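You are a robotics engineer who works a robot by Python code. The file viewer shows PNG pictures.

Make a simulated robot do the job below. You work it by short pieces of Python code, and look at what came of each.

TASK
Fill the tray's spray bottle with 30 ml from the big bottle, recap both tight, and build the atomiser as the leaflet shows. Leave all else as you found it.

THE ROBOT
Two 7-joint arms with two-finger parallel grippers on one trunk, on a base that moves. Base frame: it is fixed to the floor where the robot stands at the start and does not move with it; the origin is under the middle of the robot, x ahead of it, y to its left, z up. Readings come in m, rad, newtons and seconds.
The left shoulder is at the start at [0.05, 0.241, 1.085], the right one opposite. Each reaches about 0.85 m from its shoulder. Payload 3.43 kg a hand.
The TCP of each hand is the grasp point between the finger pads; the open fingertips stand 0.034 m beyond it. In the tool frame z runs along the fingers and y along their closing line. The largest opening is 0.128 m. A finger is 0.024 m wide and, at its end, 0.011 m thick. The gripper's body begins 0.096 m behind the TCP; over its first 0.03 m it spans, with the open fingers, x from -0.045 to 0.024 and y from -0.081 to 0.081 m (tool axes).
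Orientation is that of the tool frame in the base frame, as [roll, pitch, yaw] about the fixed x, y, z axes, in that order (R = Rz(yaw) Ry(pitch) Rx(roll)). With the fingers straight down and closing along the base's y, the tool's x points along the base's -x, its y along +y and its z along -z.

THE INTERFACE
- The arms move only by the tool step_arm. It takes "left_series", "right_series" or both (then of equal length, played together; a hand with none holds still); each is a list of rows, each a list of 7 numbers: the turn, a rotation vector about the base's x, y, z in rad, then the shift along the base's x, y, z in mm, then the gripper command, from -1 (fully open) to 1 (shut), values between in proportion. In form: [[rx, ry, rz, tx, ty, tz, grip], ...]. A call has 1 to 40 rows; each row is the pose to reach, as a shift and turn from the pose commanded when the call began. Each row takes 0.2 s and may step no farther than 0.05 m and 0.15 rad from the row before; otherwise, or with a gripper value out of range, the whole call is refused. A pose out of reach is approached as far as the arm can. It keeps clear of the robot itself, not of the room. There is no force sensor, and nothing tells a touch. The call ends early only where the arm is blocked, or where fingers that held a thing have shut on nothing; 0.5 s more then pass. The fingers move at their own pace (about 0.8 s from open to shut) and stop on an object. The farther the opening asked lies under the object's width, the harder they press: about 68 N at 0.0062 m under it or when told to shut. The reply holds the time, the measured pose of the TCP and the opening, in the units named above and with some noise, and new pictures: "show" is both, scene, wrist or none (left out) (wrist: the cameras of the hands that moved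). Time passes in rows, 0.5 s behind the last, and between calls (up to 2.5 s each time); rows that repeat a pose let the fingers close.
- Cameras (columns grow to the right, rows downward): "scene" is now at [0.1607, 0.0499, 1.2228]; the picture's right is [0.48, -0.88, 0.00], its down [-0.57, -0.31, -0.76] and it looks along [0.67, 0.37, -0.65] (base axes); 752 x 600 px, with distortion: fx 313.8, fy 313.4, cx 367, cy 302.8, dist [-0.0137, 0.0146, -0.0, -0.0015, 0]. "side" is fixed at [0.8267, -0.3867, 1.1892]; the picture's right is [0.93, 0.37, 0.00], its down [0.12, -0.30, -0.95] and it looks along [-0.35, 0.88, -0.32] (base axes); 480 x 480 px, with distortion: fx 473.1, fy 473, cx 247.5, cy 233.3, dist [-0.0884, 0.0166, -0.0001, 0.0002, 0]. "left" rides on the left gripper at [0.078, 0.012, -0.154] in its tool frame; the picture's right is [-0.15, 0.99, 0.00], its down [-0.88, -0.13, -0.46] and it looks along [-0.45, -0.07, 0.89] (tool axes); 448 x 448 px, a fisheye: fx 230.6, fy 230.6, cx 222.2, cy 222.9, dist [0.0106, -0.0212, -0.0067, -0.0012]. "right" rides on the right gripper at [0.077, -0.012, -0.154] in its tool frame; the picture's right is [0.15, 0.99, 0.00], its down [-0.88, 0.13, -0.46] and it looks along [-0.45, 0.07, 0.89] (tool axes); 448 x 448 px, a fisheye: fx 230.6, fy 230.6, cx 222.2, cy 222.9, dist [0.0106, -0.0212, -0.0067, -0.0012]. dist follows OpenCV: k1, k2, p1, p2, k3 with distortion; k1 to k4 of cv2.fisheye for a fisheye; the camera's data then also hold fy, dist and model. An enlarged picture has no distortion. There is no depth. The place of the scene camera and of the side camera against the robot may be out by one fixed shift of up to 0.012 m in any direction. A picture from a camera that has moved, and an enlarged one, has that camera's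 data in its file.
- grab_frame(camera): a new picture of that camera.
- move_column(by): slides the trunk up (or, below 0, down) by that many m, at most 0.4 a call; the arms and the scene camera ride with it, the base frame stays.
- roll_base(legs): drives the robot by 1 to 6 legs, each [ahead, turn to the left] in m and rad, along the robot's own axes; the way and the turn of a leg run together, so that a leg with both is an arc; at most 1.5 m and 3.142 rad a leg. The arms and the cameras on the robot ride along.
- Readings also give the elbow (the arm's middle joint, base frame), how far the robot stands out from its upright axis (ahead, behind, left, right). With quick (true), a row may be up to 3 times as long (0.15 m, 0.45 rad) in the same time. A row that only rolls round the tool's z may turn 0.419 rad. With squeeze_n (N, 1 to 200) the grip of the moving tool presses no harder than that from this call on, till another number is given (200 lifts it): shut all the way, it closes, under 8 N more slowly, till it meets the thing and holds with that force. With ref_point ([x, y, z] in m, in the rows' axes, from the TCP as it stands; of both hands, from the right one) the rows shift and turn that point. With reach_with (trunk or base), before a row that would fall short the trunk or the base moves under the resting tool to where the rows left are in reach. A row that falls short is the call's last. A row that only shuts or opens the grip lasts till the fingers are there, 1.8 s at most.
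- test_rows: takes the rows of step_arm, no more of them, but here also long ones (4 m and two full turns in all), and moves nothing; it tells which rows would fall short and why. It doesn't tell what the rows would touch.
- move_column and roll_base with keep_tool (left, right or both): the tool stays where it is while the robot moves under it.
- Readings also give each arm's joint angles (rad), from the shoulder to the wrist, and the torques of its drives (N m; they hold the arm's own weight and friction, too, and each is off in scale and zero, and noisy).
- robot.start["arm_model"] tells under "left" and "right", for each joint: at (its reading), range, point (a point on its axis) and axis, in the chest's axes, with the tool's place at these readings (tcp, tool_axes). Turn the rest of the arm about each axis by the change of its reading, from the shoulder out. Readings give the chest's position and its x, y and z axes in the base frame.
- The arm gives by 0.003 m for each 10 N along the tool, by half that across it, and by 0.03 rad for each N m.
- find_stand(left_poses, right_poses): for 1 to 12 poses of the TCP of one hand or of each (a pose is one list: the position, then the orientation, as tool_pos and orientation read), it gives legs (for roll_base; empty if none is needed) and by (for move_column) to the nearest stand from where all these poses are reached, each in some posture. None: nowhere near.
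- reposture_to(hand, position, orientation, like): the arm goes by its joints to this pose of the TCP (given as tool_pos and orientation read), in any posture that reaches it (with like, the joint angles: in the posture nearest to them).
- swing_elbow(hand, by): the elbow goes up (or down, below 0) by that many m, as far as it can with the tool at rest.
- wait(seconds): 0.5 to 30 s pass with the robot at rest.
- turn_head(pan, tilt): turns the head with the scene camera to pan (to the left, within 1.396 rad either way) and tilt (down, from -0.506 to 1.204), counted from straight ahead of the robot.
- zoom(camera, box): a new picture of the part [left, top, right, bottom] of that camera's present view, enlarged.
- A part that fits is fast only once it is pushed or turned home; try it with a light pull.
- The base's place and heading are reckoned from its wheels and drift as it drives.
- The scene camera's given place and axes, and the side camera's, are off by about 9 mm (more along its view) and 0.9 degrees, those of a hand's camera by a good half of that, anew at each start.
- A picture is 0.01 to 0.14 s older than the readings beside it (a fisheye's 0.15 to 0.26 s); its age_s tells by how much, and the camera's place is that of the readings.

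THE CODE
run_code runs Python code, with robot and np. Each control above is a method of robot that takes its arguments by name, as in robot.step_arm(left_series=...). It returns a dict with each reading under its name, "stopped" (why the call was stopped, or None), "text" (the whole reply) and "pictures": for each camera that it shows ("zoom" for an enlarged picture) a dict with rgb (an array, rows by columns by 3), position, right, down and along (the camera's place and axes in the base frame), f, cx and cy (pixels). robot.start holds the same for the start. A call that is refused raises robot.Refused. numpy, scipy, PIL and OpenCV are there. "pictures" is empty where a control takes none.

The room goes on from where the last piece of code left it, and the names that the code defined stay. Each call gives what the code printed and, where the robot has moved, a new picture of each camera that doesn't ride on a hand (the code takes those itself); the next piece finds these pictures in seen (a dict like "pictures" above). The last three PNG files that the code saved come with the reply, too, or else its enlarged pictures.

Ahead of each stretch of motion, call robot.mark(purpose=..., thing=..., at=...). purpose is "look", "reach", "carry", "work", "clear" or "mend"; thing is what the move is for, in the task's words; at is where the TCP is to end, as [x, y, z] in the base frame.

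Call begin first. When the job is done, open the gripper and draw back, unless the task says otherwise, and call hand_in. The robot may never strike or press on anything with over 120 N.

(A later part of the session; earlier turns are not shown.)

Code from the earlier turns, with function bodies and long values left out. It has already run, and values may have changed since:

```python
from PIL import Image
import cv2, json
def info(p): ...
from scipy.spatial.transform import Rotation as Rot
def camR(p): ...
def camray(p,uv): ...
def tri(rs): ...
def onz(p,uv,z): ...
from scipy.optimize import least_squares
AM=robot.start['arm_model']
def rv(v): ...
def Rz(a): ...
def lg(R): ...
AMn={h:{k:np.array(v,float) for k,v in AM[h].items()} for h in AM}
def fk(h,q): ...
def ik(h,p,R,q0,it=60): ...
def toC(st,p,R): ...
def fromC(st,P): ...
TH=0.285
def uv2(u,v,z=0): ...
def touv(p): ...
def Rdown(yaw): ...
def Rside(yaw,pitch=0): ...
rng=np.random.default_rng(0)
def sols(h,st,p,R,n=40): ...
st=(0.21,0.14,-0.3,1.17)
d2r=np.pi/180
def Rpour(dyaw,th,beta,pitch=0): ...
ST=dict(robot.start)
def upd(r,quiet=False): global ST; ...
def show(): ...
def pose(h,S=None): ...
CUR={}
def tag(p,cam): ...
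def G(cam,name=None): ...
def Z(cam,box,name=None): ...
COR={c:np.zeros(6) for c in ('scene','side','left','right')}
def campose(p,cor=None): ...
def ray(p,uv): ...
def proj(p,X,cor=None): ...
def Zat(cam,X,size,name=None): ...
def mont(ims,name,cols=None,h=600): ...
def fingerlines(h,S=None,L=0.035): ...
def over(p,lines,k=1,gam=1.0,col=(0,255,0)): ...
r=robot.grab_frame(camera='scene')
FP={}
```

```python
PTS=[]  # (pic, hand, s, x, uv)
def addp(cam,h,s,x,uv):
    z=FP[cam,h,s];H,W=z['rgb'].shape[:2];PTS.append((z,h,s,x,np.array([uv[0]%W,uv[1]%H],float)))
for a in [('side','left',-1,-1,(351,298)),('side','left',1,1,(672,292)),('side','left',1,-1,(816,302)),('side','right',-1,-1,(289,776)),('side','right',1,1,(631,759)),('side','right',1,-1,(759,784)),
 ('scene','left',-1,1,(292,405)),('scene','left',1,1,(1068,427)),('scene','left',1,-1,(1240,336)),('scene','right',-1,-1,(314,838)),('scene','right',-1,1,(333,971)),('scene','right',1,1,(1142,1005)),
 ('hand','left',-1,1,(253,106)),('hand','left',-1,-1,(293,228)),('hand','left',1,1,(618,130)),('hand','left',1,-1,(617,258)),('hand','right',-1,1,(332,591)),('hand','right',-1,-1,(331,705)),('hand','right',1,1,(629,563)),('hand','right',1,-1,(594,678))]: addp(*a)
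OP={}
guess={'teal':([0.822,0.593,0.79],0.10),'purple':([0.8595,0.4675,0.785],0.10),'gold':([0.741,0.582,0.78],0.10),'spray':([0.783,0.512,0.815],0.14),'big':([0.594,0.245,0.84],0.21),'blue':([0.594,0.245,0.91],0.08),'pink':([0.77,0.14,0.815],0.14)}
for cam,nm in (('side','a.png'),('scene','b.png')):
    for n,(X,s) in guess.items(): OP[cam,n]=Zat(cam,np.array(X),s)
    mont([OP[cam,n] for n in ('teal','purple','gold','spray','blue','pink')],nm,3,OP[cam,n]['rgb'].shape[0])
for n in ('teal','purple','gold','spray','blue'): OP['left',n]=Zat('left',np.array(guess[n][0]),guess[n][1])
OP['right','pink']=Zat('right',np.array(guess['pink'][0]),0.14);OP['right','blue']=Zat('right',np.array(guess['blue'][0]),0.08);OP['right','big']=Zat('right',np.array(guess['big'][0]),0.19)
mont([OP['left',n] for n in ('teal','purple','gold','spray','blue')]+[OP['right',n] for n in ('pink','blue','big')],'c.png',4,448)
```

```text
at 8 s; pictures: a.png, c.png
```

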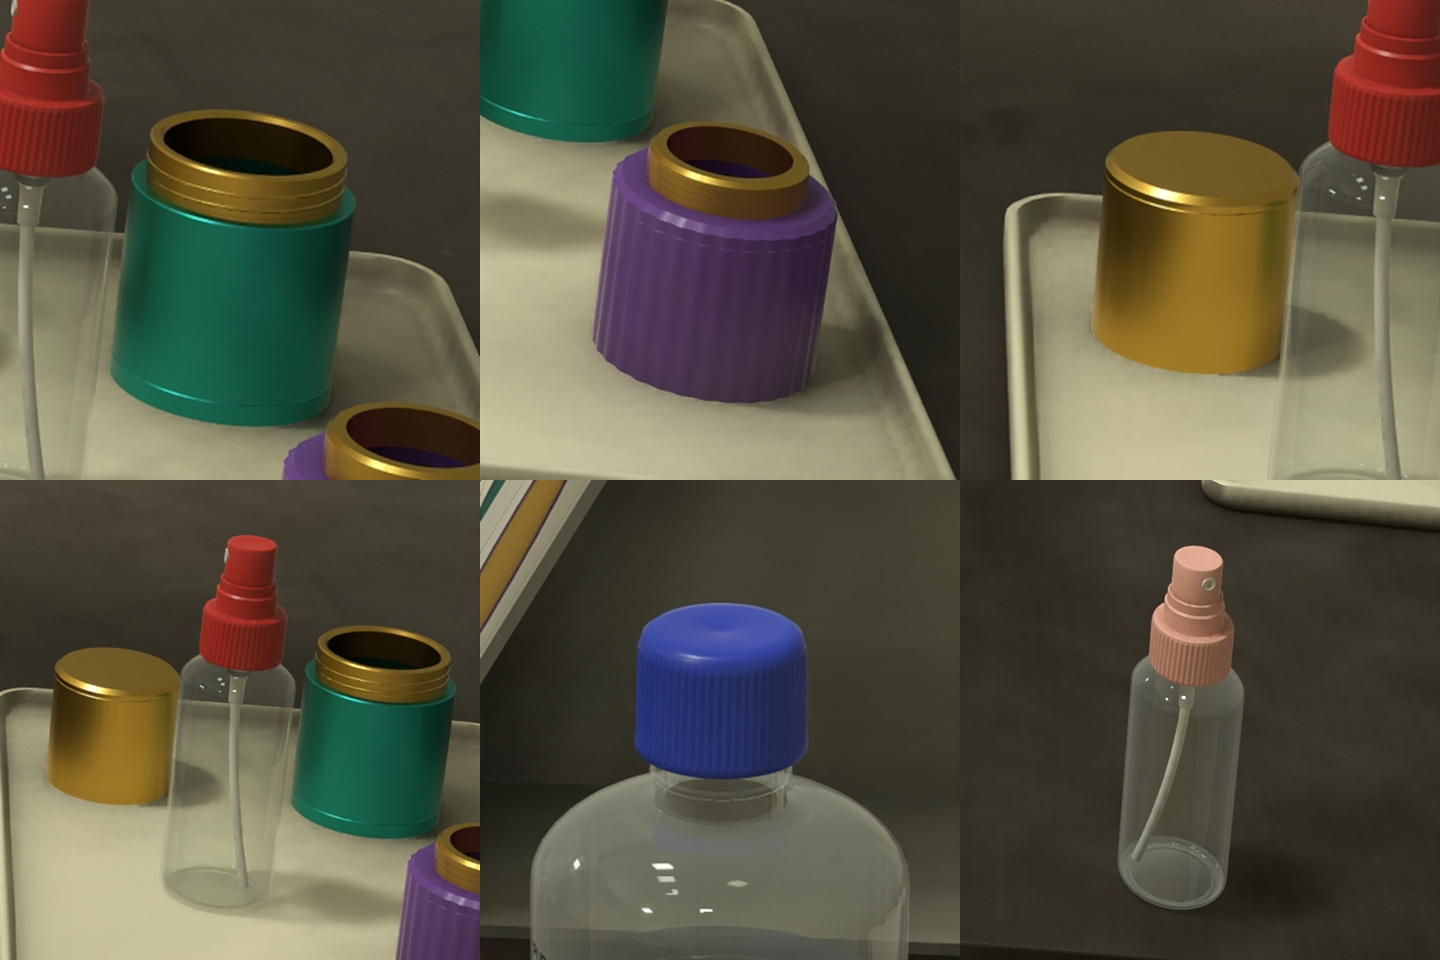

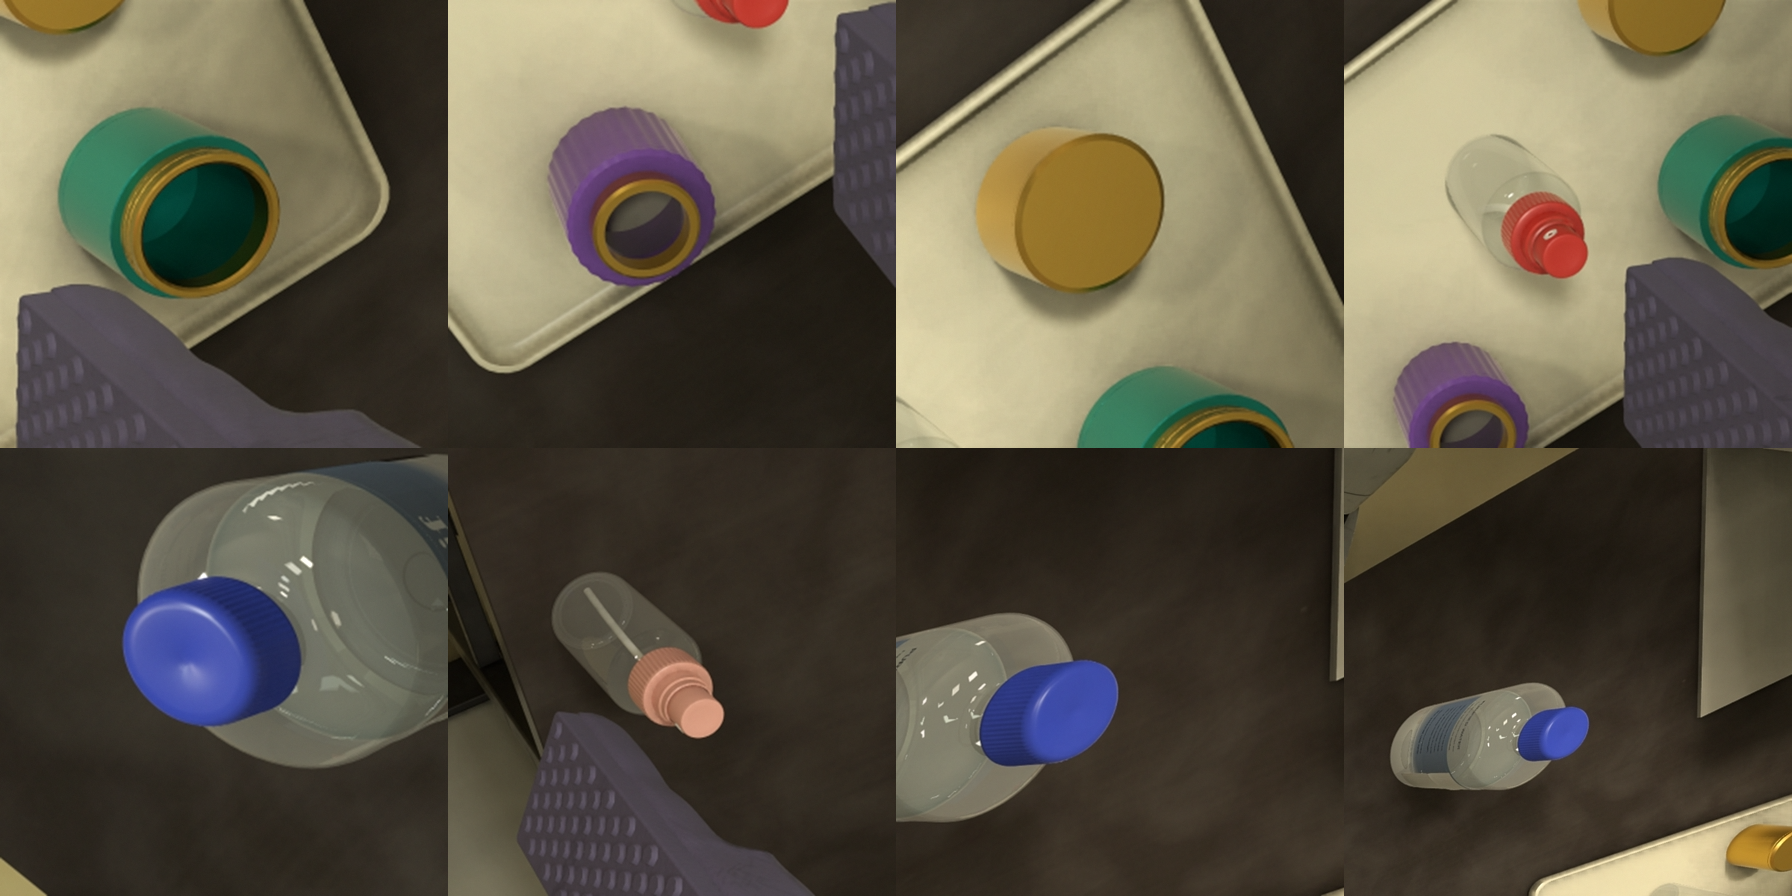

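View /workdir/runs/start0/b.png

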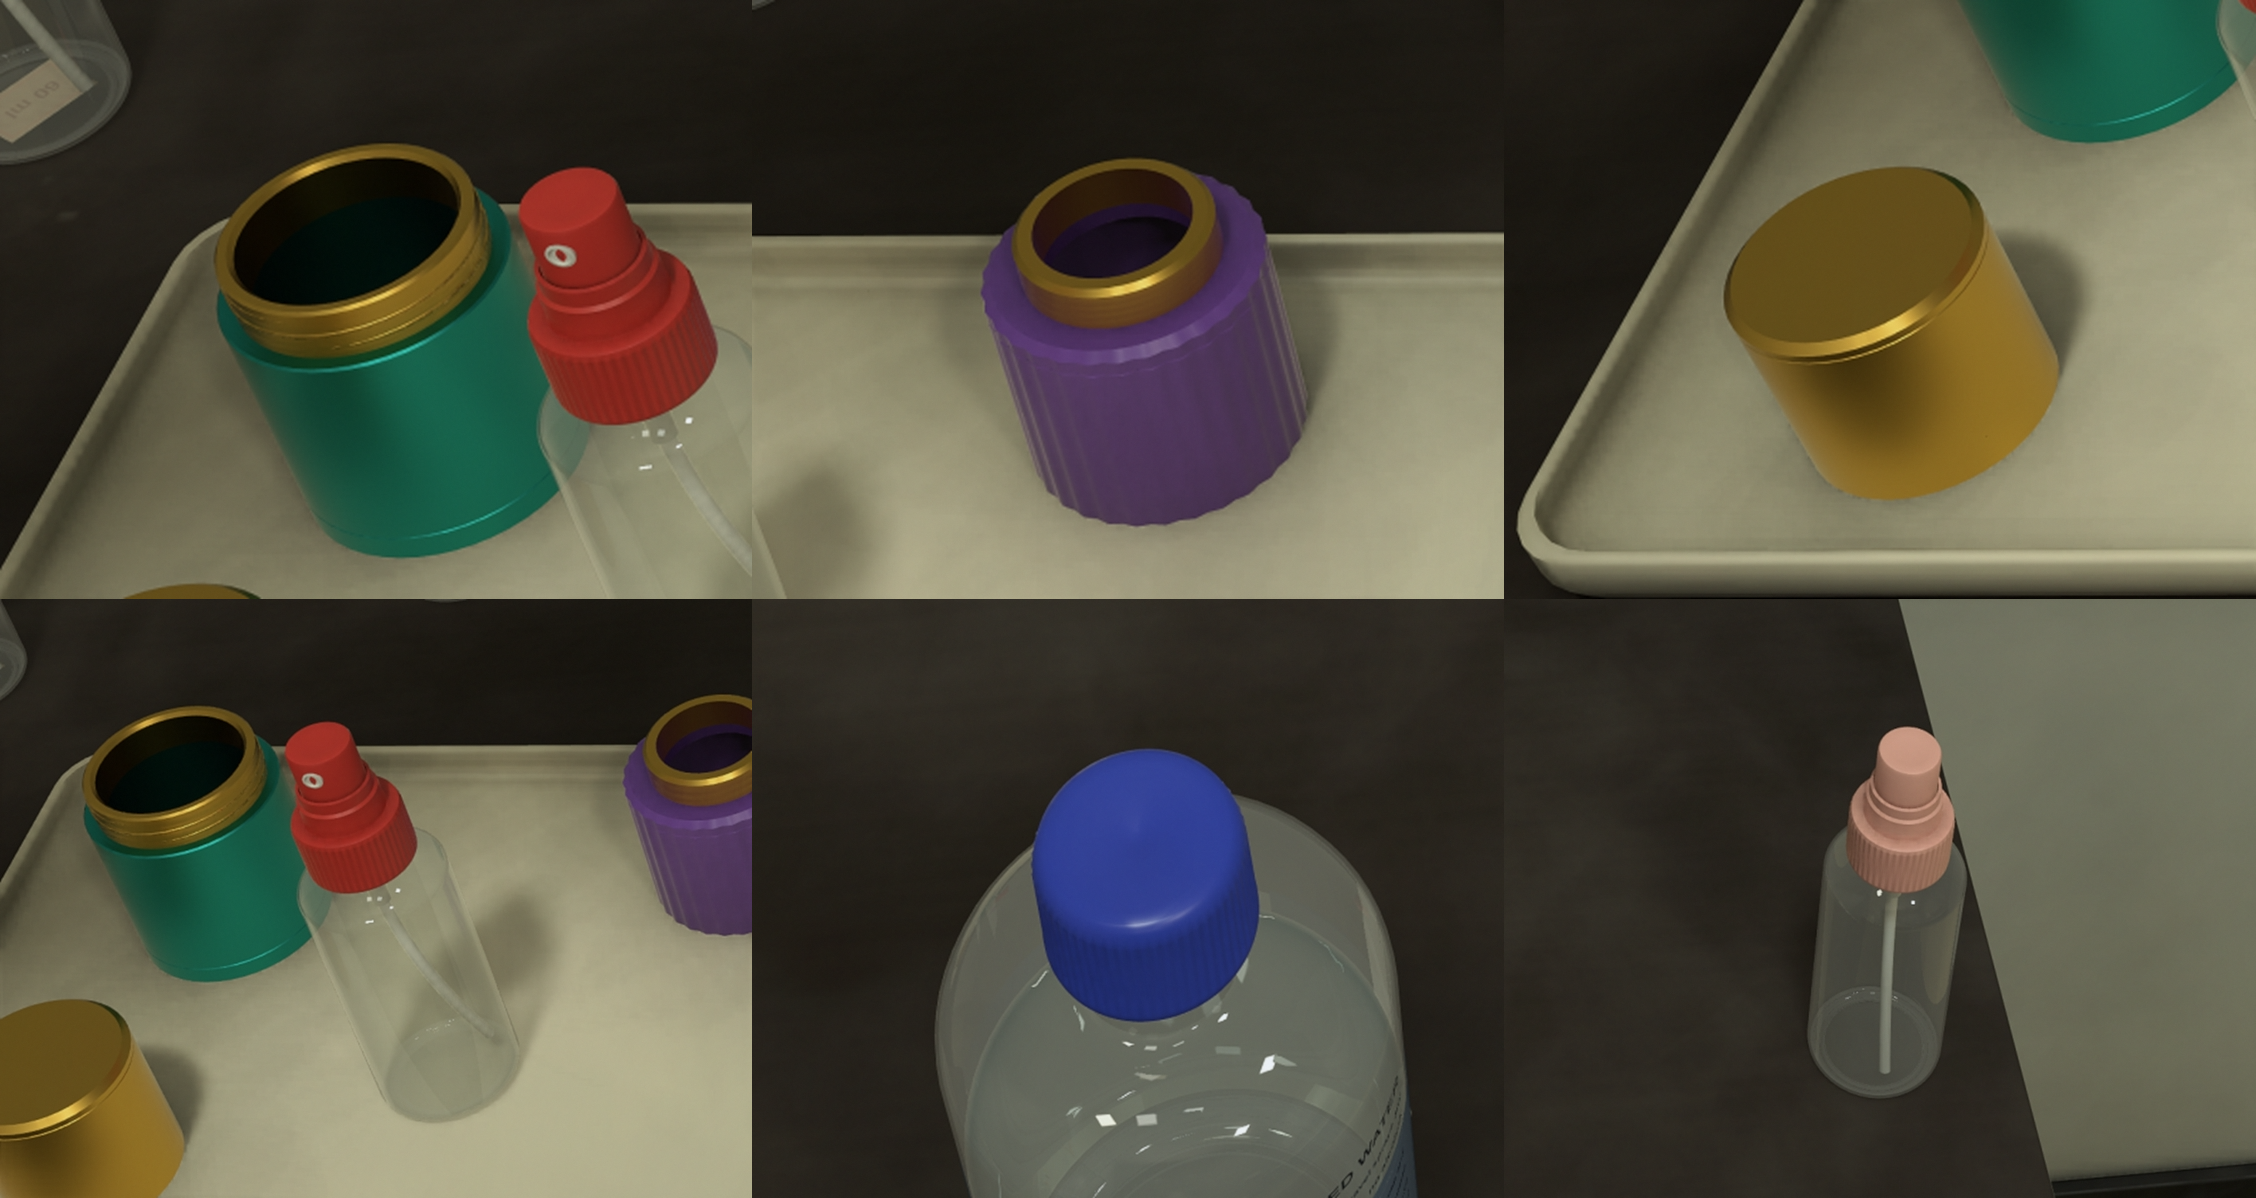

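```python
OBS=[]
def addo(z,n,uv):
    H,W=z['rgb'].shape[:2];OBS.append((z,n,np.array([uv[0]%W,uv[1]%H],float)))
for cam,pn,n,uv in [('side','teal','teal',(248,147.5)),('side','purple','purple',(729,153)),('side','gold','gold',(1202,163)),('side','spray','spray',(252.5,545)),('side','blue','blue',(722,628)),('side','pink','pink',(1198,558.5)),
 ('scene','teal','teal',(346,231)),('scene','purple','purple',(1112,225)),('scene','gold','gold',(1852,255)),('scene','teal','spray',(569,200)),('scene','blue','blue',(1138,832)),('scene','pink','pink',(1910,750)),
 ('left','teal','teal',(204,224)),('left','purple','purple',(647,229)),('left','gold','gold',(1090,212)),('left','spray','spray',(1565,256)),('left','blue','blue',(182,659)),('right','pink','pink',(702,718)),('right','blue','blue',(1077,711))]: addo(OP[cam,pn],n,uv)
XP={}
def padpt(z,h,s,x,fm=(0.012,0.0006,0.034)):
    p,R=pose(h,z['st']);return p+R@[x*fm[0],s*(z['st'][h+'_finger_gap']/2+fm[1]),fm[2]]
def BA(verbose=True):
    names=sorted({n for _,n,_ in OBS});cams=list(COR)
    for n in names:
        if n not in XP: XP[n]=tri([ray(z,uv) for z,m,uv in OBS if m==n])[0]
    def un(x): return {c:x[6*i:6*i+6] for i,c in enumerate(cams)},{n:x[27+3*i:30+3*i] for i,n in enumerate(names)},x[24:27]
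    def e(z,X,uv,cor):
        d=(X-z['position'])@z['_R'][:,2] if '_R' in z else (X-z['position'])@z['along']
        return (proj(z,X,cor)[0]-uv)*d/z['f']*1000
    def f(x):
        cor,X,fm=un(x);r=[e(z,padpt(z,h,s,xx,fm),uv,cor)/0.4 for z,h,s,xx,uv in PTS]+[e(z,X[n],uv,cor)/0.4 for z,n,uv in OBS]
        for c in cams: r.append(cor[c]/np.r_[[0.008]*3,[0.012]*3]*(2 if c in('left','right') else 1))
        r.append((fm-[0.012,0.0006,0.034])/0.0005)
        return np.concatenate(r)
    s=least_squares(f,np.r_[np.concatenate([COR[c] for c in cams]),0.012,0.0006,0.034,np.concatenate([XP[n] for n in names])],x_scale=0.001,loss='soft_l1',f_scale=2)
    cor,X,fm=un(s.x);COR.update(cor);XP.update(X);sd=np.sqrt(np.diag(np.linalg.inv(s.jac.T@s.jac)))
    if verbose:
        for c in cams: print(c,COR[c]*1000)
        print('fm',fm)
        for i,n in enumerate(names): print(n,XP[n],'sd',sd[27+3*i:30+3*i]*1000,'uv',touv(XP[n])[:2])
        print([(z['cam'][:2],h[0],tuple(e(z,padpt(z,h,s_,xx,fm),uv,cor).round(1).tolist())) for z,h,s_,xx,uv in PTS])
        print([(z['cam'][:2],n,tuple(e(z,X[n],uv,cor).round(1).tolist())) for z,n,uv in OBS])
BA()
```

```text
scene [-2.5063  1.6751  6.12   -8.8919  3.5656 11.4027]
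side [  7.5609   9.0914  11.0516   7.2988 -13.5166  -1.0366]
left [-0.797   1.3296  8.4989 -4.785   3.6218 -5.2458]
right [ -4.7521   3.0564 -12.3242   2.2479   3.6892   4.3262]
fm [0.0118 0.001  0.034 ]
blue [0.5924 0.2439 0.9226] sd [0.6133 0.3946 0.8119] uv [0.6371 0.0675]
gold [0.7322 0.5709 0.7999] sd [1.1012 1.0755 1.1394] uv [0.8631 0.342 ]
pink [0.7632 0.1394 0.8669] sd [0.8631 0.4069 0.9929] uv [ 0.7716 -0.0808]
purple [0.8497 0.4593 0.8073] sd [1.1273 0.8495 1.1704] uv [0.9446 0.2019]
spray [0.7745 0.5022 0.8714] sd [0.8722 0.7619 0.928 ] uv [0.8844 0.2642]
teal [0.8114 0.5802 0.8144] sd [1.1037 1.1249 1.141 ] uv [0.9418 0.3287]
[('si', 'l', (-0.2, -0.2)), ('si', 'l', (-0.1, 0.0)), ('si', 'l', (0.3, 0.0)), ('si', 'r', (0.1, -0.2)), ('si', 'r', (-0.1, 0.1)), ('si', 'r', (-0.1, 0.3)), ('sc', 'l', (-0.1, -0.0)), ('sc', 'l', (-0.1, -0.0)), ('sc', 'l', (0.3, -0.2)), ('sc', 'r', (0.0, -0.4)), ('sc', 'r', (-0.0, 0.1)), ('sc', 'r', (-0.1, 0.1)), ('le', 'l', (0.0, -0.1)), ('le', 'l', (-0.1, 0.2)), ('le', 'l', (0.1, 0.1)), ('le', 'l', (-0.0, -0.4)), ('ri', 'r', (-0.0, 0.3)), ('ri', 'r', (-0.1, -0.1)), ('ri', 'r', (-0.0, 0.1)), ('ri', 'r', (0.0, -0.5))]
[('si', 'teal', (-0.2, 0.1)), ('si', 'purple', (0.2, 0.0)), ('si', 'gold', (-0.2, 0.0)), ('si', 'spray', (0.2, -0.1)), ('si', 'blue', (0.1, -0.0)), ('si', 'pink', (0.0, -0.1)), ('sc', 'teal', (0.0, 0.0)), ('sc', 'purple', (0.0, -0.2)), ('sc', 'gold', (0.1, -0.0)), ('sc', 'spray', (-0.1, 0.1)), ('sc', 'blue', (0.1, 0.5)), ('sc', 'pink', (-0.1, 0.1)), ('le', 'teal', (0.2, 0.2)), ('le', 'purple', (-0.1, -0.3)), ('le', 'gold', (0.2, 0.1)), ('le', 'spray', (-0.2, -0.0)), ('le', 'blue', (0.0, 0.2)), ('ri', 'pink', (-0.1, 0.0)), ('ri', 'blue', (0.2, 0.1))]
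at 8 s; pictures: none, as the robot has not moved
```

```python
def md(z,uv): H,W=z['rgb'].shape[:2];return (uv[0]%W,uv[1]%H)
def sil(z,uv,c):
    o,d=ray(z,md(z,uv));t=(np.array(c[:2])-o[:2])@d[:2]/(d[:2]@d[:2]);X=o+t*d
    return round(float(np.linalg.norm(X[:2]-c[:2])),4),round(float(X[2]),4)
def front(z,uv,c,r,sg=-1):
    o,d=ray(z,md(z,uv));a=d[:2]@d[:2];w=o[:2]-np.array(c[:2]);b=w@d[:2];D=b*b-a*(w@w-r*r)
    return round(float((o+d*(-b+sg*np.sqrt(max(D,0)))/a)[2]),4)
for n,ss,ff in [('teal',[(122,270),(343,300),(149,140),(347,160),(164,138),(333,158)],[((230,425),0),((250,228),0)]),('purple',[(602,260),(826,290),(649,150),(808,170),(664,145),(794,162)],[((730,402),0),((730,238),0)]),('gold',[(1098,250),(1106,165)],[((1200,373),0)]),('spray',[(201,630),(286,625),(170,780),(284,780),(180,690),(296,700),(227,550),(277,552)],[((243,671),0),((243,622),0),((217,910),2)]),('blue',[(637,700),(807,700),(531,900),(910,900),(655,800),(786,800)],[((722,779),0)])]:
    z=OP['side',n];s=[sil(z,uv,XP[n]) for uv in ss]
    print(n,s,[front(z,uv,XP[n],(s[i][0]+s[i+1][0])/2) for uv,i in ff])
print(front(OP['scene','teal'],(450,553),XP['teal'],0.0240),front(OP['scene','gold'],(1950,491),XP['gold'],0.020))
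print('tube tip',tri([ray(OP['side','spray'],md(OP['side','spray'],(243,885))),ray(OP['scene','spray'],md(OP['scene','spray'],(497,1040)))]))
OP['side','big']=Zat('side',np.array([.5924,.2439,.84]),0.19)
OP['side','spray2']=Zat('side',np.array([.7745,.5022,.80]),0.10)
OP['side','bigb']=Zat('side',np.array([.5924,.2439,.775]),0.09)
mont([over(OP['side',n],[],2,0.8) for n in ('big','spray2')],'a.png',h=960)
mont([over(OP['side','bigb'],[],2,0.8),over(OP['scene','big'],[],1,0.8)],'b.png',h=960)
```

```text
teal [(0.0222, 0.7831), (0.0225, 0.7831), (0.0196, 0.8135), (0.0199, 0.8146), (0.0167, 0.8143), (0.0171, 0.8146)] [0.7603, 0.8052]
purple [(0.0229, 0.7774), (0.0226, 0.7795), (0.0161, 0.8051), (0.0158, 0.8065), (0.0133, 0.8068), (0.0128, 0.8077)] [0.7598, 0.7981]
gold [(0.0194, 0.7781), (0.0191, 0.7975)] [0.7608]
spray [(0.0122, 0.8433), (0.0113, 0.8478), (0.0169, 0.7945), (0.0153, 0.7991), (0.0165, 0.8237), (0.0163, 0.8248), (0.0071, 0.869), (0.0067, 0.8699)] [0.8365, 0.8516, 0.7616]
blue [(0.0143, 0.9097), (0.0141, 0.9099), (0.0323, 0.8737), (0.0318, 0.8741), (0.0113, 0.8916), (0.0107, 0.8917)] [0.9014]
0.7614 0.761
tube tip (array([0.7812, 0.4932, 0.7669]), [0.001, 0.001])
at 8 s; pictures: a.png
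```

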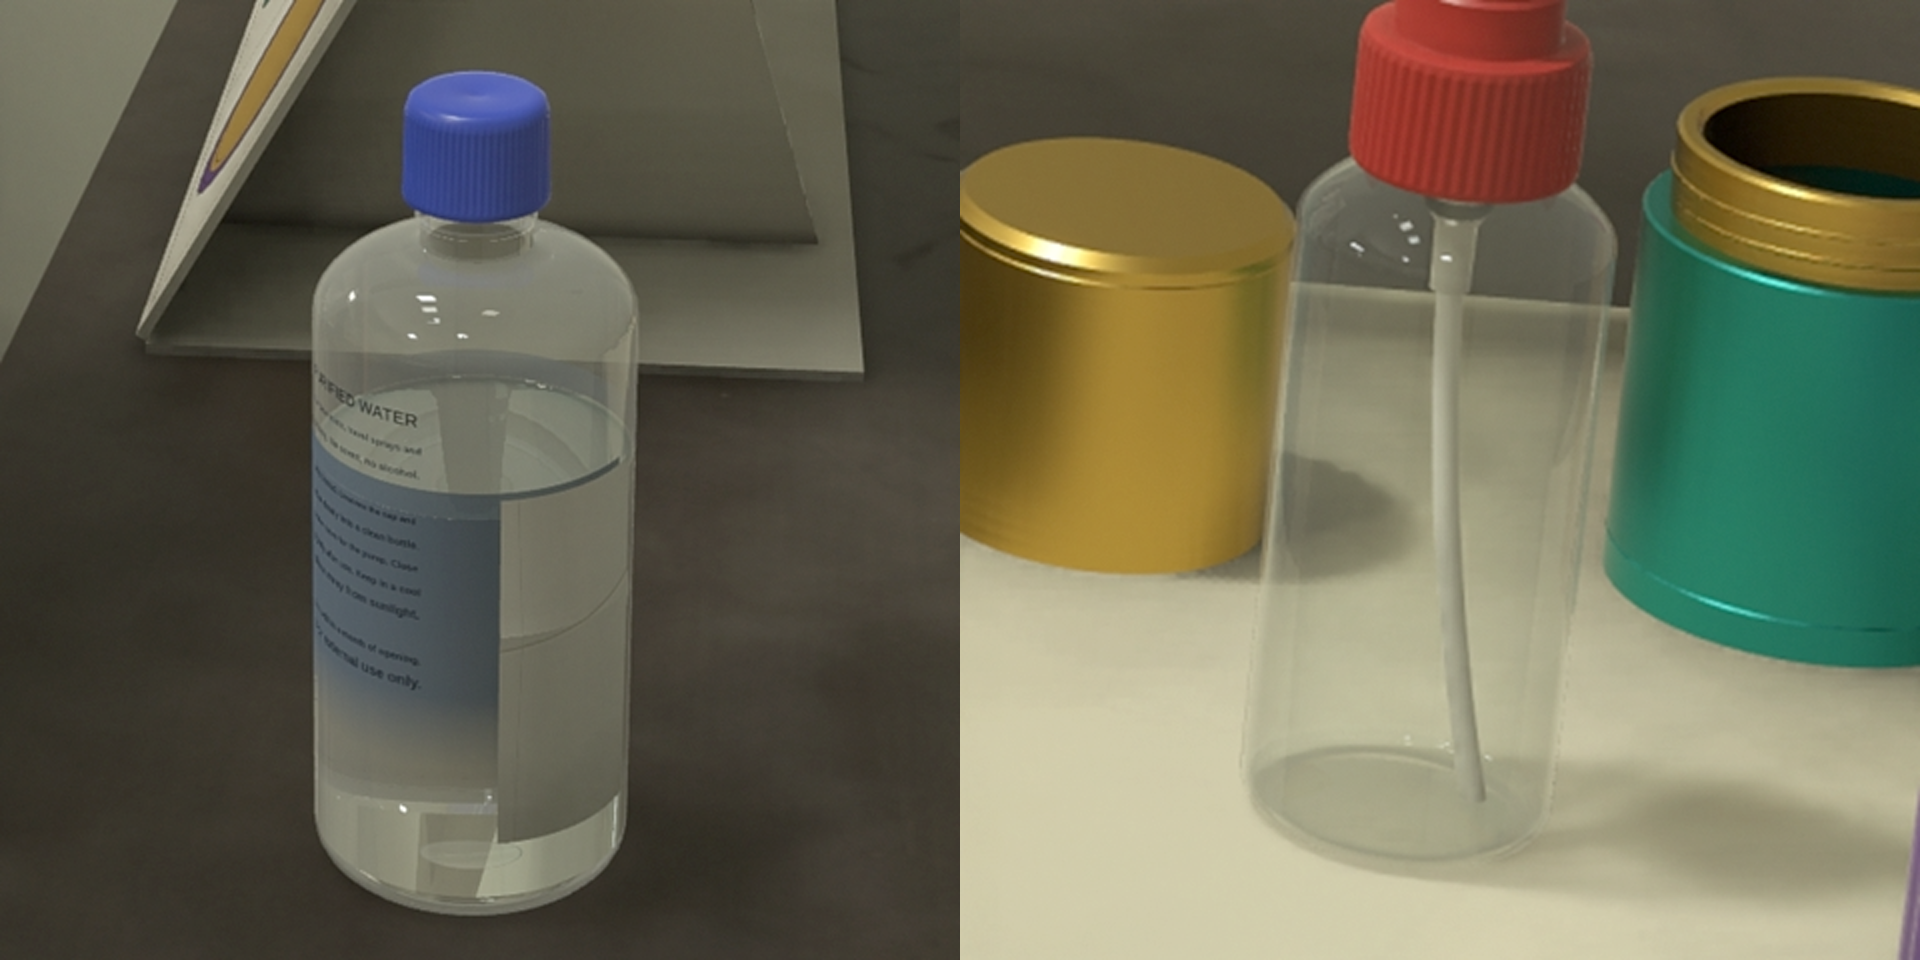

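```python
z=OP['side','big'];c=XP['blue']
print([sil(z,np.array(uv)/2,c) for uv in [(312,400),(637,400),(313,780),(629,780),(330,265),(370,232),(415,216)]])
print('bottom',front(z,(236,457.5),c,0.029),'water front',front(z,(236,260),c,0.0315),'back',front(z,(236,187.5),c,0.0315,1))
print('leaflet base corner top',tri([ray(z,(431.5,186)),ray(OP['right','big'],md(OP['right','big'],(1701,716)))]))
z=OP['side','pink'];c=XP['pink'];print([sil(z,uv,c) for uv in [(1124,780),(1235,780),(1150,650),(1234,640)]],front(z,(1172,910),c,0.016),front(OP['scene','pink'],(1873,1098),c,0.016))
z=OP['side','spray2'];c=XP['spray'];print([sil(z,np.array(uv)/2,c) for uv in [(1290,320),(1608,320),(1247,700),(1566,700)]],front(z,(700,436),c,0.016),front(OP['scene','spray'],(455,1120),c,0.016))
def stand(S=None):
    S=S or ST;A=np.array(S['chest axes']);return np.array(S['chest position']),A.T
def fkw(h,q):
    c,Rb=stand();x,R,P,A=fk(h,q);return Rb@x+c,Rb@R,P@Rb.T+c
def ikw(h,p,R,q0):
    c,Rb=stand();return ik(h,Rb.T@(np.array(p)-c),Rb.T@R,q0)
def stt():
    c,Rb=stand();return (c[0],c[1],np.arctan2(Rb[1,0],Rb[0,0]),c[2])
S2=G('scene');D2=G('side')
LT=tri([ray(S2,(125,356)),ray(D2,(292,163))]);print('leaflet corner',LT,touv(LT[0]))
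for uv in [(459,560),(393,292),(430,430),(250,584),(168,566),(207,430)]: print(uv,touv(onz(S2,uv,0.7565)))
s=sols('left',stt(),np.array([0.80,0.56,1.0]),Rdown(-0.6),80)
for m,q,P in s[:14]: print(round(m,2),q.round(2),fkw('left',q)[2][3])
```

```text
[(0.0326, 0.8578), (0.0318, 0.8583), (0.0333, 0.772), (0.0316, 0.7726), (0.0288, 0.8868), (0.0209, 0.8936), (0.0121, 0.8968)]
bottom 0.7583 water front 0.8472 back 0.8479
leaflet base corner top (array([0.6083, 0.483 , 0.7611]), [0.0008, 0.0008])
[(0.0166, 0.7879), (0.0157, 0.794), (0.0117, 0.8343), (0.0119, 0.8417)] 0.7564 0.7561
[(0.0164, 0.8162), (0.0159, 0.8205), (0.0171, 0.7711), (0.0158, 0.7761)] 0.7607 0.7606
leaflet corner (array([0.5714, 0.4723, 1.0257]), [0.0019, 0.0019]) [0.6812 0.2926 1.0257]
(459, 560) [ 0.4906 -0.1071  0.7565]
(393, 292) [ 1.0894 -0.1129  0.7565]
(430, 430) [ 0.68   -0.1144  0.7565]
(250, 584) [0.4961 0.1794 0.7565]
(168, 566) [0.528  0.2955 0.7565]
(207, 430) [0.7241 0.2981 0.7565]
0.53 [1.98 0.13 1.91 1.3  1.06 1.33 1.55] [0.6237 0.3242 1.2969]
0.52 [ 1.95  0.12  1.87  1.3  -2.03 -1.36 -1.6 ] [0.6263 0.3205 1.289 ]
0.51 [2.09 0.18 2.05 1.3  0.88 1.23 1.63] [0.6129 0.3417 1.3237]
0.51 [2.09 0.18 2.05 1.3  0.88 1.23 1.63] [0.6128 0.3418 1.3239]
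0.33 [ 1.88  1.36 -1.78  1.3   1.61 -1.67 -0.35] [0.5058 0.6136 1.2042]
0.31 [ 2.24  0.28  2.26  1.3  -2.55 -1.11 -1.37] [0.594  0.3763 1.3549]
0.29 [1.6  0.09 1.43 1.3  1.58 1.71 1.46] [0.6433 0.307  1.1936]
0.27 [1.58 0.1  1.4  1.3  1.61 1.74 1.46] [0.6436 0.3079 1.1876]
0.23 [ 1.42  1.35 -1.21  1.3   1.48 -1.77 -0.36] [0.5097 0.6118 1.177 ]
0.23 [1.54 0.11 1.35 1.3  1.67 1.78 1.46] [0.6438 0.31   1.1762]
0.22 [ 1.38  1.35 -1.15  1.3   1.47 -1.78 -0.36] [0.5102 0.6114 1.1742]
0.2 [ 2.32  1.3  -2.37  1.3   1.77 -1.55 -0.37] [0.5035 0.6101 1.2377]
0.19 [ 1.25  1.33 -0.98  1.3   1.42 -1.82 -0.36] [0.512  0.6097 1.1648]
0.17 [ 1.21  1.32 -0.92  1.3   1.4  -1.83 -0.36] [0.5128 0.6089 1.1613]
at 8 s; pictures: none, as the robot has not moved
```

```python
from scipy.spatial.transform import Slerp
ZT=0.7562;ZTR=0.7606
CMD={h:[*pose(h),0.128] for h in('left','right')}
def g2c(g): return float(np.clip(1-2*g/0.128,-1,1))
def W_(p=None,R=None,g=None,v=0.17,w=0.68,T=0,yaw=None): return dict(p=p,R=R,g=g,v=v,w=w,T=T,yaw=yaw)
def fine(h,wps,sm=0.4,start=None,dt=0.02):
    p0,R0,g0=start or CMD[h];P=[p0];Q=[Rot.from_matrix(R0).as_quat()];Gs=[g0]
    for w in wps:
        p1=p0 if w['p'] is None else np.array(w['p'],float);g1=g0 if w['g'] is None else w['g']
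        r=np.array([0,0,w['yaw']]) if w['yaw'] is not None else (np.zeros(3) if w['R'] is None else lg(w['R']@R0.T))
        T=max(np.linalg.norm(p1-p0)/w['v'],np.linalg.norm(r)/w['w'],w['T'],dt);n=int(np.ceil(T/dt))
        for s in np.arange(1,n+1)/n:
            P.append(p0+s*(p1-p0));q=Rot.from_matrix(rv(r*s)@R0).as_quat();Q.append(q if q@Q[-1]>0 else -q);Gs.append(g0+s*(g1-g0))
        p0,R0,g0=p1,rv(r)@R0,g1
    X=np.c_[np.array(P),np.array(Q),Gs];k=max(1,int(round(sm/dt)))
    X=np.vstack([np.repeat(X[:1],k-1,0),X,np.repeat(X[-1:],k-1,0)])
    X=np.stack([np.convolve(X[:,i],np.ones(k)/k,'valid') for i in range(8)],1)
    n=int(np.ceil((len(X)-1)*dt/0.2-1e-9));ts=np.arange(1,n+1)/n*(len(X)-1)
    X=np.stack([np.interp(ts,np.arange(len(X)),X[:,i]) for i in range(8)],1)
    return [[x[:3],Rot.from_quat(x[3:7]).as_matrix(),x[7]] for x in X]
def rows(h,tr):
    p0,R0,_=CMD[h];return [[*map(float,lg(R@R0.T)),*map(float,(p-p0)*1000),g2c(g)] for p,R,g in tr]
def pad(trs):
    n=max(map(len,trs.values()));return {h:t+[t[-1]]*(n-len(t)) for h,t in trs.items()},n
LOG=[]
def play(trs,quiet=False,**kw):
    trs,n=pad(trs)
    for i in range(0,n,40):
        r=robot.step_arm(**{h+'_series':rows(h,t[i:i+40]) for h,t in trs.items()},**kw);upd(r,True);LOG.append({k:v for k,v in r.items() if k!='pictures'})
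        for h,t in trs.items(): CMD[h]=list(t[i:i+40][-1])
        ex=[k for k in r if k not in robot.start]
        if ex: print({k:r[k] for k in ex})
        if r['stopped']: show();raise RuntimeError('stopped')
    if not quiet:
        show()
        for h in trs: p,R=pose(h);print(h,'err mm',((p-CMD[h][0])*1000).round(1),'mrad',(lg(R@CMD[h][1].T)*1000).round(1))
    return r
def go(left=None,right=None,sm=0.4,test=False,**kw):
    trs={h:fine(h,w,sm) for h,w in(('left',left),('right',right)) if w}
    if test:
        t2,n=pad(trs);k=int(np.ceil(n/39));idx=sorted(set(list(range(k-1,n,k))+[n-1]))
        print({h:len(t) for h,t in trs.items()},robot.test_rows(**{h+'_series':rows(h,[t[i] for i in idx]) for h,t in t2.items()})['text']);return trs
    return play(trs,**kw)
def sim(h,tr,q=None,every=3):
    q=np.array(ST[h+'_joint angles']) if q is None else q
    for i,(p,R,g) in enumerate(tr):
        q,ok=ikw(h,p,R,q)
        if i%every==0 or not ok or i==len(tr)-1: print(i,ok,q.round(2),'elb',fkw(h,q)[2][3].round(2))
    return q
qa=np.array(ST['left_joint angles']);qb,ok=ikw('left',[0.805,0.57,0.98],Rdown(0.1),[1.95,1.36,-2.0,1.3,1.61,-1.5,0.35]);print(qb,ok)
for s in np.linspace(0,1,7):
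    x,R,P=fkw('left',qa+s*(qb-qa));print(x.round(3),R[:,2].round(2),P[3].round(3),P[5].round(3))
trs=go(right=[W_(uv2(0.60,-0.30,1.02),Rside(TH+75*d2r,70*d2r)),W_(uv2(0.58,-0.28,0.90),Rside(TH+40*d2r,25*d2r))],test=True)
q=sim('right',trs['right'])
B=XP['blue'][:2].copy()
q=sim('right',fine('right',[W_([*B,0.831],Rside(TH+35*d2r,22*d2r)),W_(uv2(0.55,-0.0,0.87)),W_(uv2(0.68,-0.06,0.825),Rside(TH+62*d2r,10*d2r)),W_(uv2(0.55,-0.07,0.825),Rside(TH+55*d2r,10*d2r)),W_([*B,0.831],Rside(TH+35*d2r,22*d2r)),W_(uv2(0.62,0.0,0.845),Rpour(TH-30*d2r,80*d2r,45*d2r,22*d2r))],start=trs['right'][-1]),q)
```

```text
[ 1.9767  1.343  -1.9815  1.2568  1.6599 -1.5849  0.3064] True
[0.691 0.411 1.122] [-0. -0. -1.] [0.458 0.599 1.329] [0.691 0.412 1.358]
[0.705 0.491 1.109] [ 0.04 -0.09 -1.  ] [0.422 0.631 1.295] [0.694 0.511 1.343]
[0.711 0.541 1.069] [ 0.06 -0.18 -0.98] [0.409 0.648 1.25 ] [0.698 0.582 1.301]
[0.724 0.557 1.019] [ 0.04 -0.24 -0.97] [0.42  0.652 1.209] [0.715 0.613 1.248]
[0.745 0.552 0.979] [ 0.   -0.24 -0.97] [0.447 0.644 1.185] [0.745 0.609 1.208]
[0.774 0.55  0.963] [-0.02 -0.16 -0.99] [0.481 0.629 1.185] [0.779 0.588 1.196]
[0.805 0.57  0.98 ] [ 0. -0. -1.] [0.507 0.612 1.21 ] [0.805 0.57  1.216]
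{'right': 19} every row is in reach
0 True [ 1.7   0.2  -1.28  1.38 -1.49  1.9  -1.9 ] elb [ 0.47 -0.24  1.23]
3 True [ 1.64  0.3  -1.27  1.38 -1.45  1.86 -1.63] elb [ 0.45 -0.27  1.21]
6 True [ 1.56  0.41 -1.25  1.39 -1.42  1.79 -1.35] elb [ 0.43 -0.3   1.19]
9 True [ 1.48  0.53 -1.22  1.43 -1.4   1.69 -1.06] elb [ 0.41 -0.32  1.17]
12 True [ 1.25  0.74 -1.14  1.61 -1.36  1.38 -0.93] elb [ 0.35 -0.36  1.12]
15 True [ 0.92  0.92 -1.05  1.75 -1.26  0.95 -0.97] elb [ 0.28 -0.38  1.07]
18 True [ 0.65  0.96 -0.96  1.78 -1.11  0.68 -1.14] elb [ 0.23 -0.38  1.04]
0 True [ 0.65  0.95 -0.98  1.8  -1.13  0.65 -1.12] elb [ 0.23 -0.37  1.04]
3 True [ 0.7   0.85 -1.21  1.93 -1.54  0.4  -0.72] elb [ 0.26 -0.36  1.02]
6 True [ 0.56  0.61 -1.21  1.96 -2.29  0.43 -0.13] elb [ 0.28 -0.3   0.96]
9 True [ 0.35  0.3  -1.16  1.88 -2.68  0.55 -0.02] elb [ 0.27 -0.21  0.9 ]
12 True [ 0.22  0.27 -1.14  1.96 -2.82  0.6   0.01] elb [ 0.24 -0.19  0.89]
15 True [ 0.39  0.53 -1.21  2.05 -2.51  0.44 -0.08] elb [ 0.25 -0.27  0.93]
18 True [ 1.36  0.19 -2.36  1.37 -2.15 -0.69  0.34] elb [ 0.46 -0.24  1.1 ]
21 True [ 1.33  0.35 -2.36  1.53 -2.16 -0.7   0.18] elb [ 0.43 -0.28  1.1 ]
24 True [ 1.1   0.52 -2.07  1.8  -1.82 -0.33 -0.36] elb [ 0.38 -0.31  1.05]
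27 True [ 1.17  0.14 -2.12  1.81 -0.55 -0.62 -1.31] elb [ 0.45 -0.22  1.05]
30 True [ 1.35  0.07 -2.12  1.83 -0.06 -0.56 -1.27] elb [ 0.47 -0.2   1.1 ]
33 True [ 1.58  0.03 -2.2   1.79  0.41 -0.27 -1.15] elb [ 0.49 -0.19  1.17]
36 True [ 1.85 -0.16 -2.48  1.64  0.79  0.23 -0.91] elb [ 0.49 -0.14  1.25]
37 False [ 1.88 -0.22 -2.57  1.57  0.78  0.4  -0.73] elb [ 0.49 -0.12  1.26]
38 False [ 1.86 -0.21 -2.57  1.52  0.63  0.49 -0.52] elb [ 0.49 -0.12  1.25]
39 True [ 1.85 -0.2  -2.57  1.5   0.59  0.52 -0.46] elb [ 0.49 -0.13  1.25]
at 8 s; pictures: scene, side
```

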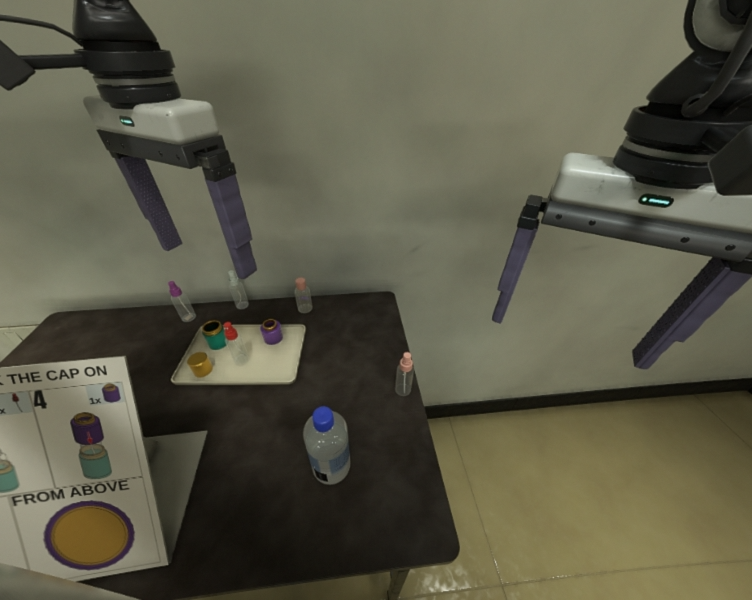

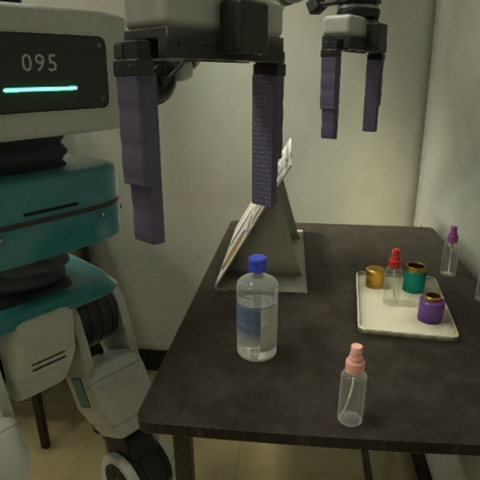

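```python
def eul(R): return [float(a) for a in Rot.from_matrix(R).as_euler('xyz')]
robot.mark(purpose='reach',thing='atomiser base (teal)',at=[0.8114,0.5802,0.81])
pt=np.array([0.805,0.57,0.98]);Rt=Rdown(0.1)
r=upd(robot.reposture_to(hand='left',position=pt.tolist(),orientation=eul(Rt),like=qb.tolist()))
CMD['left']=[pt,Rt,0.128]
def circ(c,r,z,n=48,R=None):
    a=np.linspace(0,2*np.pi,n+1);return np.c_[c[0]+r*np.cos(a),c[1]+r*np.sin(a),np.full(n+1,z)]
MOD={'teal':[(0.02235,0),(0.02235,0.0447),(0.0197,0.0530),(0.0169,0.0538)],'purple':[(0.0227,0),(0.0227,0.038),(0.016,0.0455),(0.013,0.0467)],'gold':[(0.0193,0),(0.0193,0.0378)],'spray':[(0.0162,0.001),(0.0162,0.066),(0.01175,0.0759),(0.01175,0.091),(0.007,0.1108)]}
def model(n,c,z0): return [circ(c,r,z0+z) for r,z in MOD[n]]
ims=[]
for n in ('teal','gold','spray'):
    z=Zat('left',XP[n]-[0,0,0.02],0.09);OP['left2',n]=z;ims.append(over(z,model(n,XP[n],ZTR)))
p,R=pose('left')
for cam in('side','scene'):
    z=Zat(cam,p+R@[0,0,0.02],0.16);FP[cam,'l2']=z;ims.append(over(z,fingerlines('left'),gam=0.7))
mont(ims,'a.png',3,600)
```

```text
left [0.8033 0.5688 0.9804] [-3.139 -0.002 -3.045] gap 0.1278 
  q [ 1.88  1.35 -1.86  1.25  1.64 -1.6   0.3 ] tau [ 7.61 -4.43  6.21 -0.34  0.04  0.09  0.11] elb [0.506 0.613 1.206]
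right [ 0.656  -0.0269  1.0957] [-3.141  0.     2.83 ] gap 0.1278 
  q [ 1.71  0.19 -1.28  1.38 -1.49  1.9  -1.92] tau [12.69  0.3   6.13 -0.52 -0.02  0.    0.18] elb [ 0.466 -0.236  1.233]
t 12.0 base [0.2193, 0.1388, -0.311] chest [0.215, 0.1396, 1.1829]
at 12 s; pictures: scene, side, a.png
```

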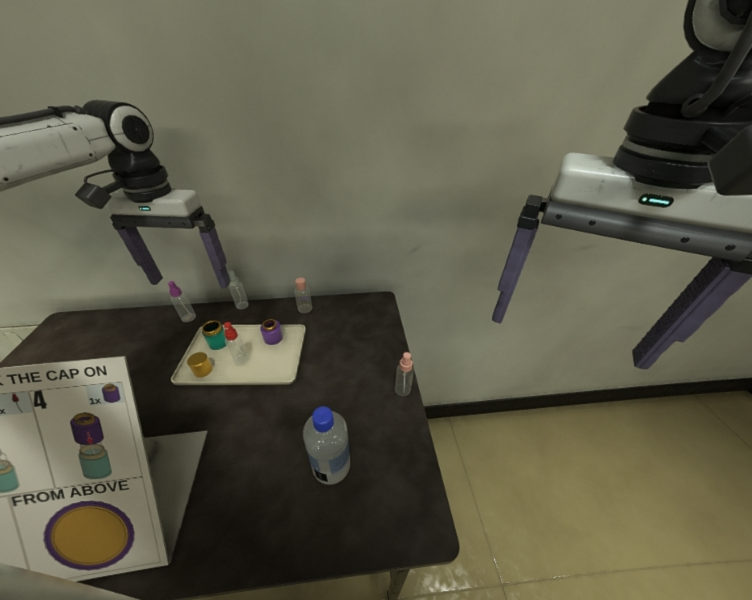

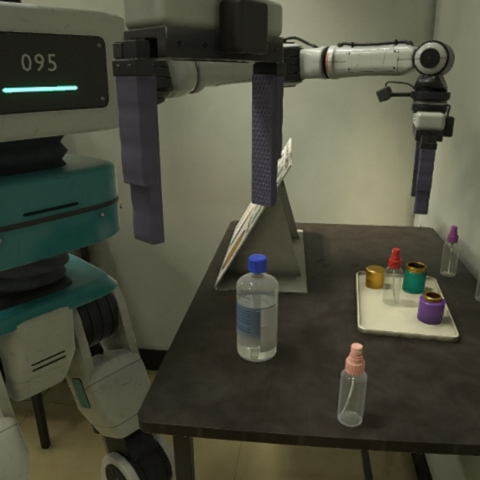

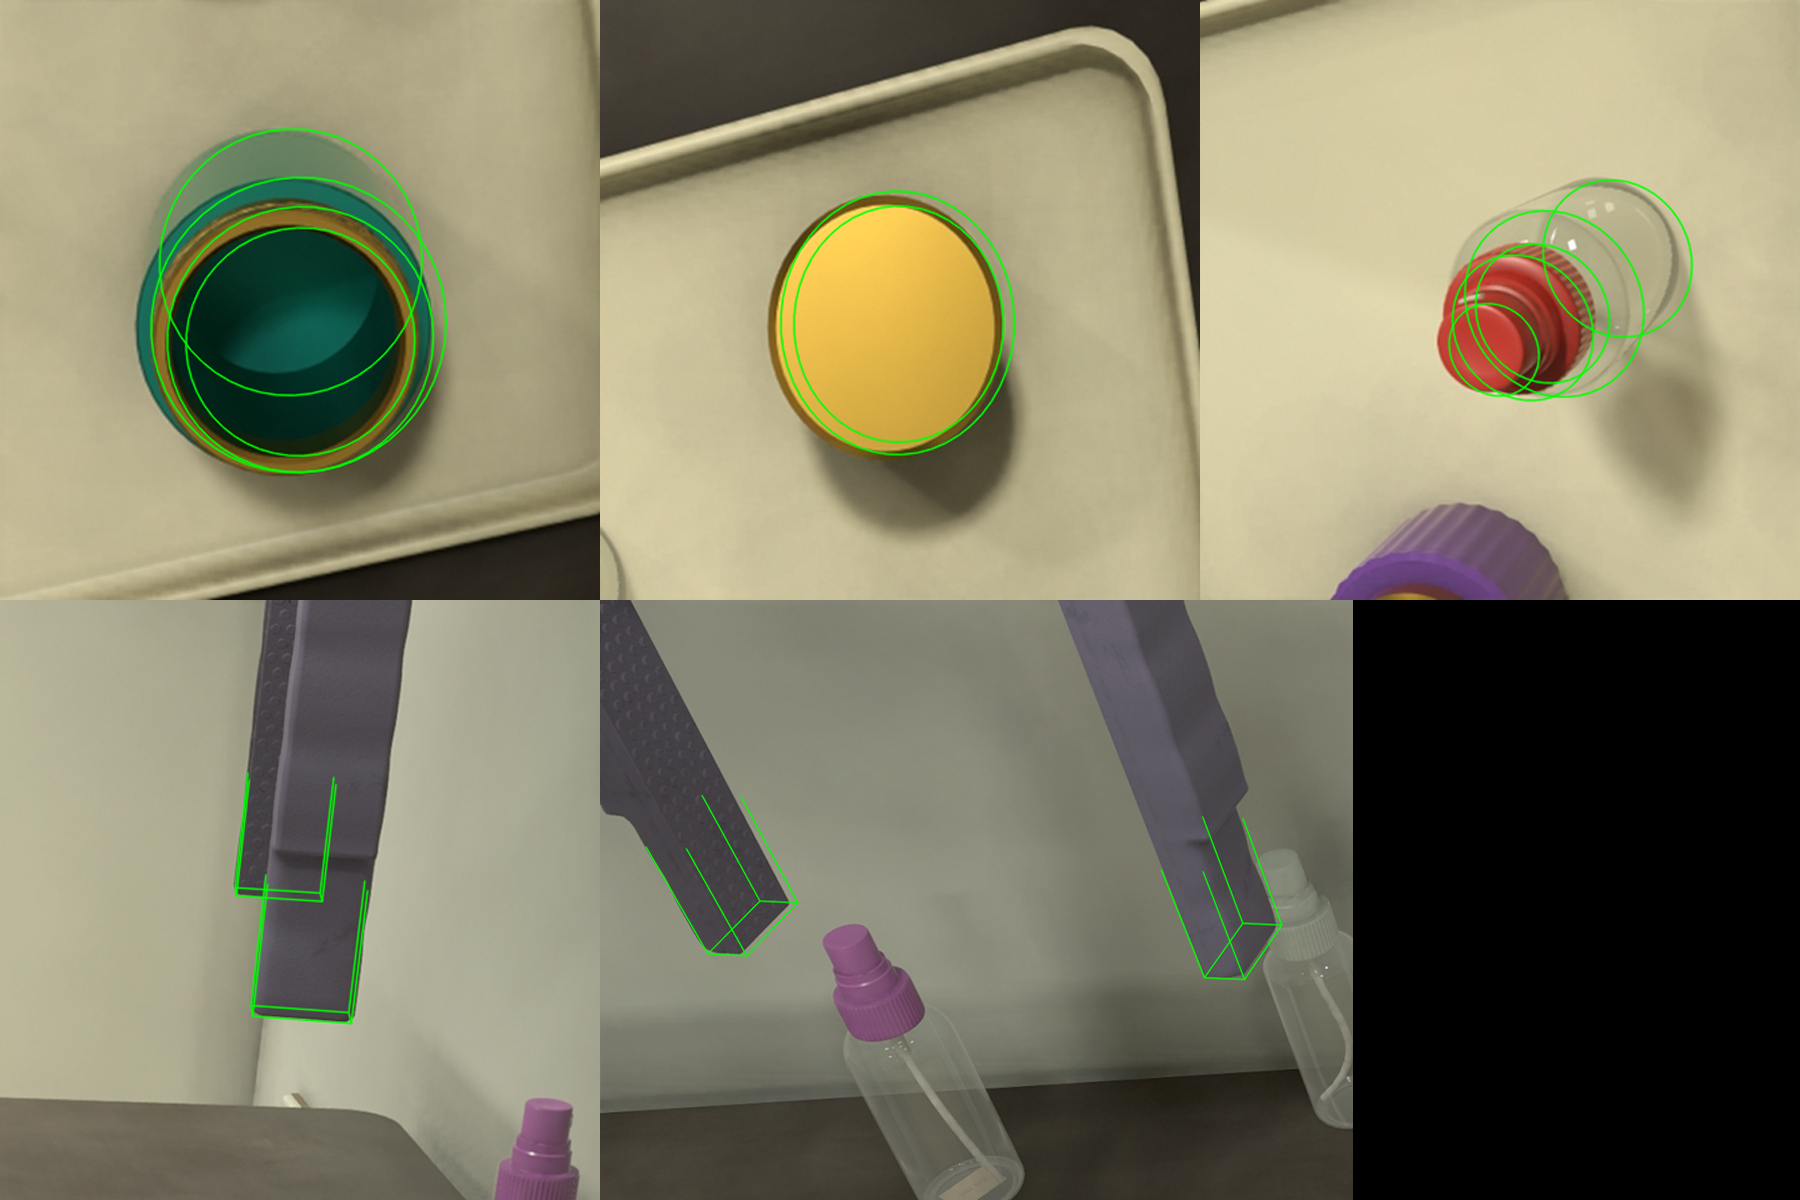

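```python
T0=XP['teal'][:2].copy()
tr=fine('right',[W_(uv2(0.60,-0.30,1.02),Rside(TH+78*d2r,70*d2r),0.095),W_(uv2(0.58,-0.28,0.90),Rside(TH+48*d2r,28*d2r))])
tl=fine('left',[W_([*T0,0.93],Rdown(0.2),0.066,T=1.8),W_([*T0,0.865],T=1.4)])
play({'left':tl,'right':tr},squeeze_n=15)
ims=[]
for n in ('teal','gold'):
    z=Zat('left',XP[n]-[0,0,0.01],0.10);OP['left3',n]=z;ims.append(over(z,model(n,XP[n],ZTR)+fingerlines('left')))
p,R=pose('left')
for cam in('side','scene'):
    z=Zat(cam,p+R@[0,0,0.04],0.14);FP[cam,'l3']=z;ims.append(over(z,fingerlines('left')+model('teal',T0,ZTR),gam=0.7))
mont(ims,'a.png',2,600)
```

```text
{"left joints allow a turn about the tool's z of": [3.316, -2.618], "right joints allow a turn about the tool's z of": [5.236, -1.745]}
left [0.8118 0.5794 0.8648] [-3.141 -0.003 -2.944] gap 0.0707 
  q [ 1.6   1.3  -1.91  1.15  1.71 -1.29  0.34] tau [ 7.8  -1.2   5.63 -0.88  0.14  0.08  0.09] elb [0.523 0.603 1.182]
right [ 0.6341 -0.105   0.901 ] [-3.138 -1.08   1.118] gap 0.0948 
  q [ 0.92  0.96 -1.24  1.68 -0.92  0.76 -1.29] tau [ 9.04  2.97  7.33  2.53  0.77 -0.17  0.13] elb [ 0.262 -0.383  1.071]
t 16.1 base [0.2193, 0.1388, -0.311] chest [0.215, 0.1396, 1.1828]
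left err mm [ 0.4 -0.8 -0.2] mrad [-1.2  2.8 -2.4]
right err mm [-1.2  0.6  1. ] mrad [-1.2  2.4 -1.6]
at 16 s; pictures: scene, side, a.png
```

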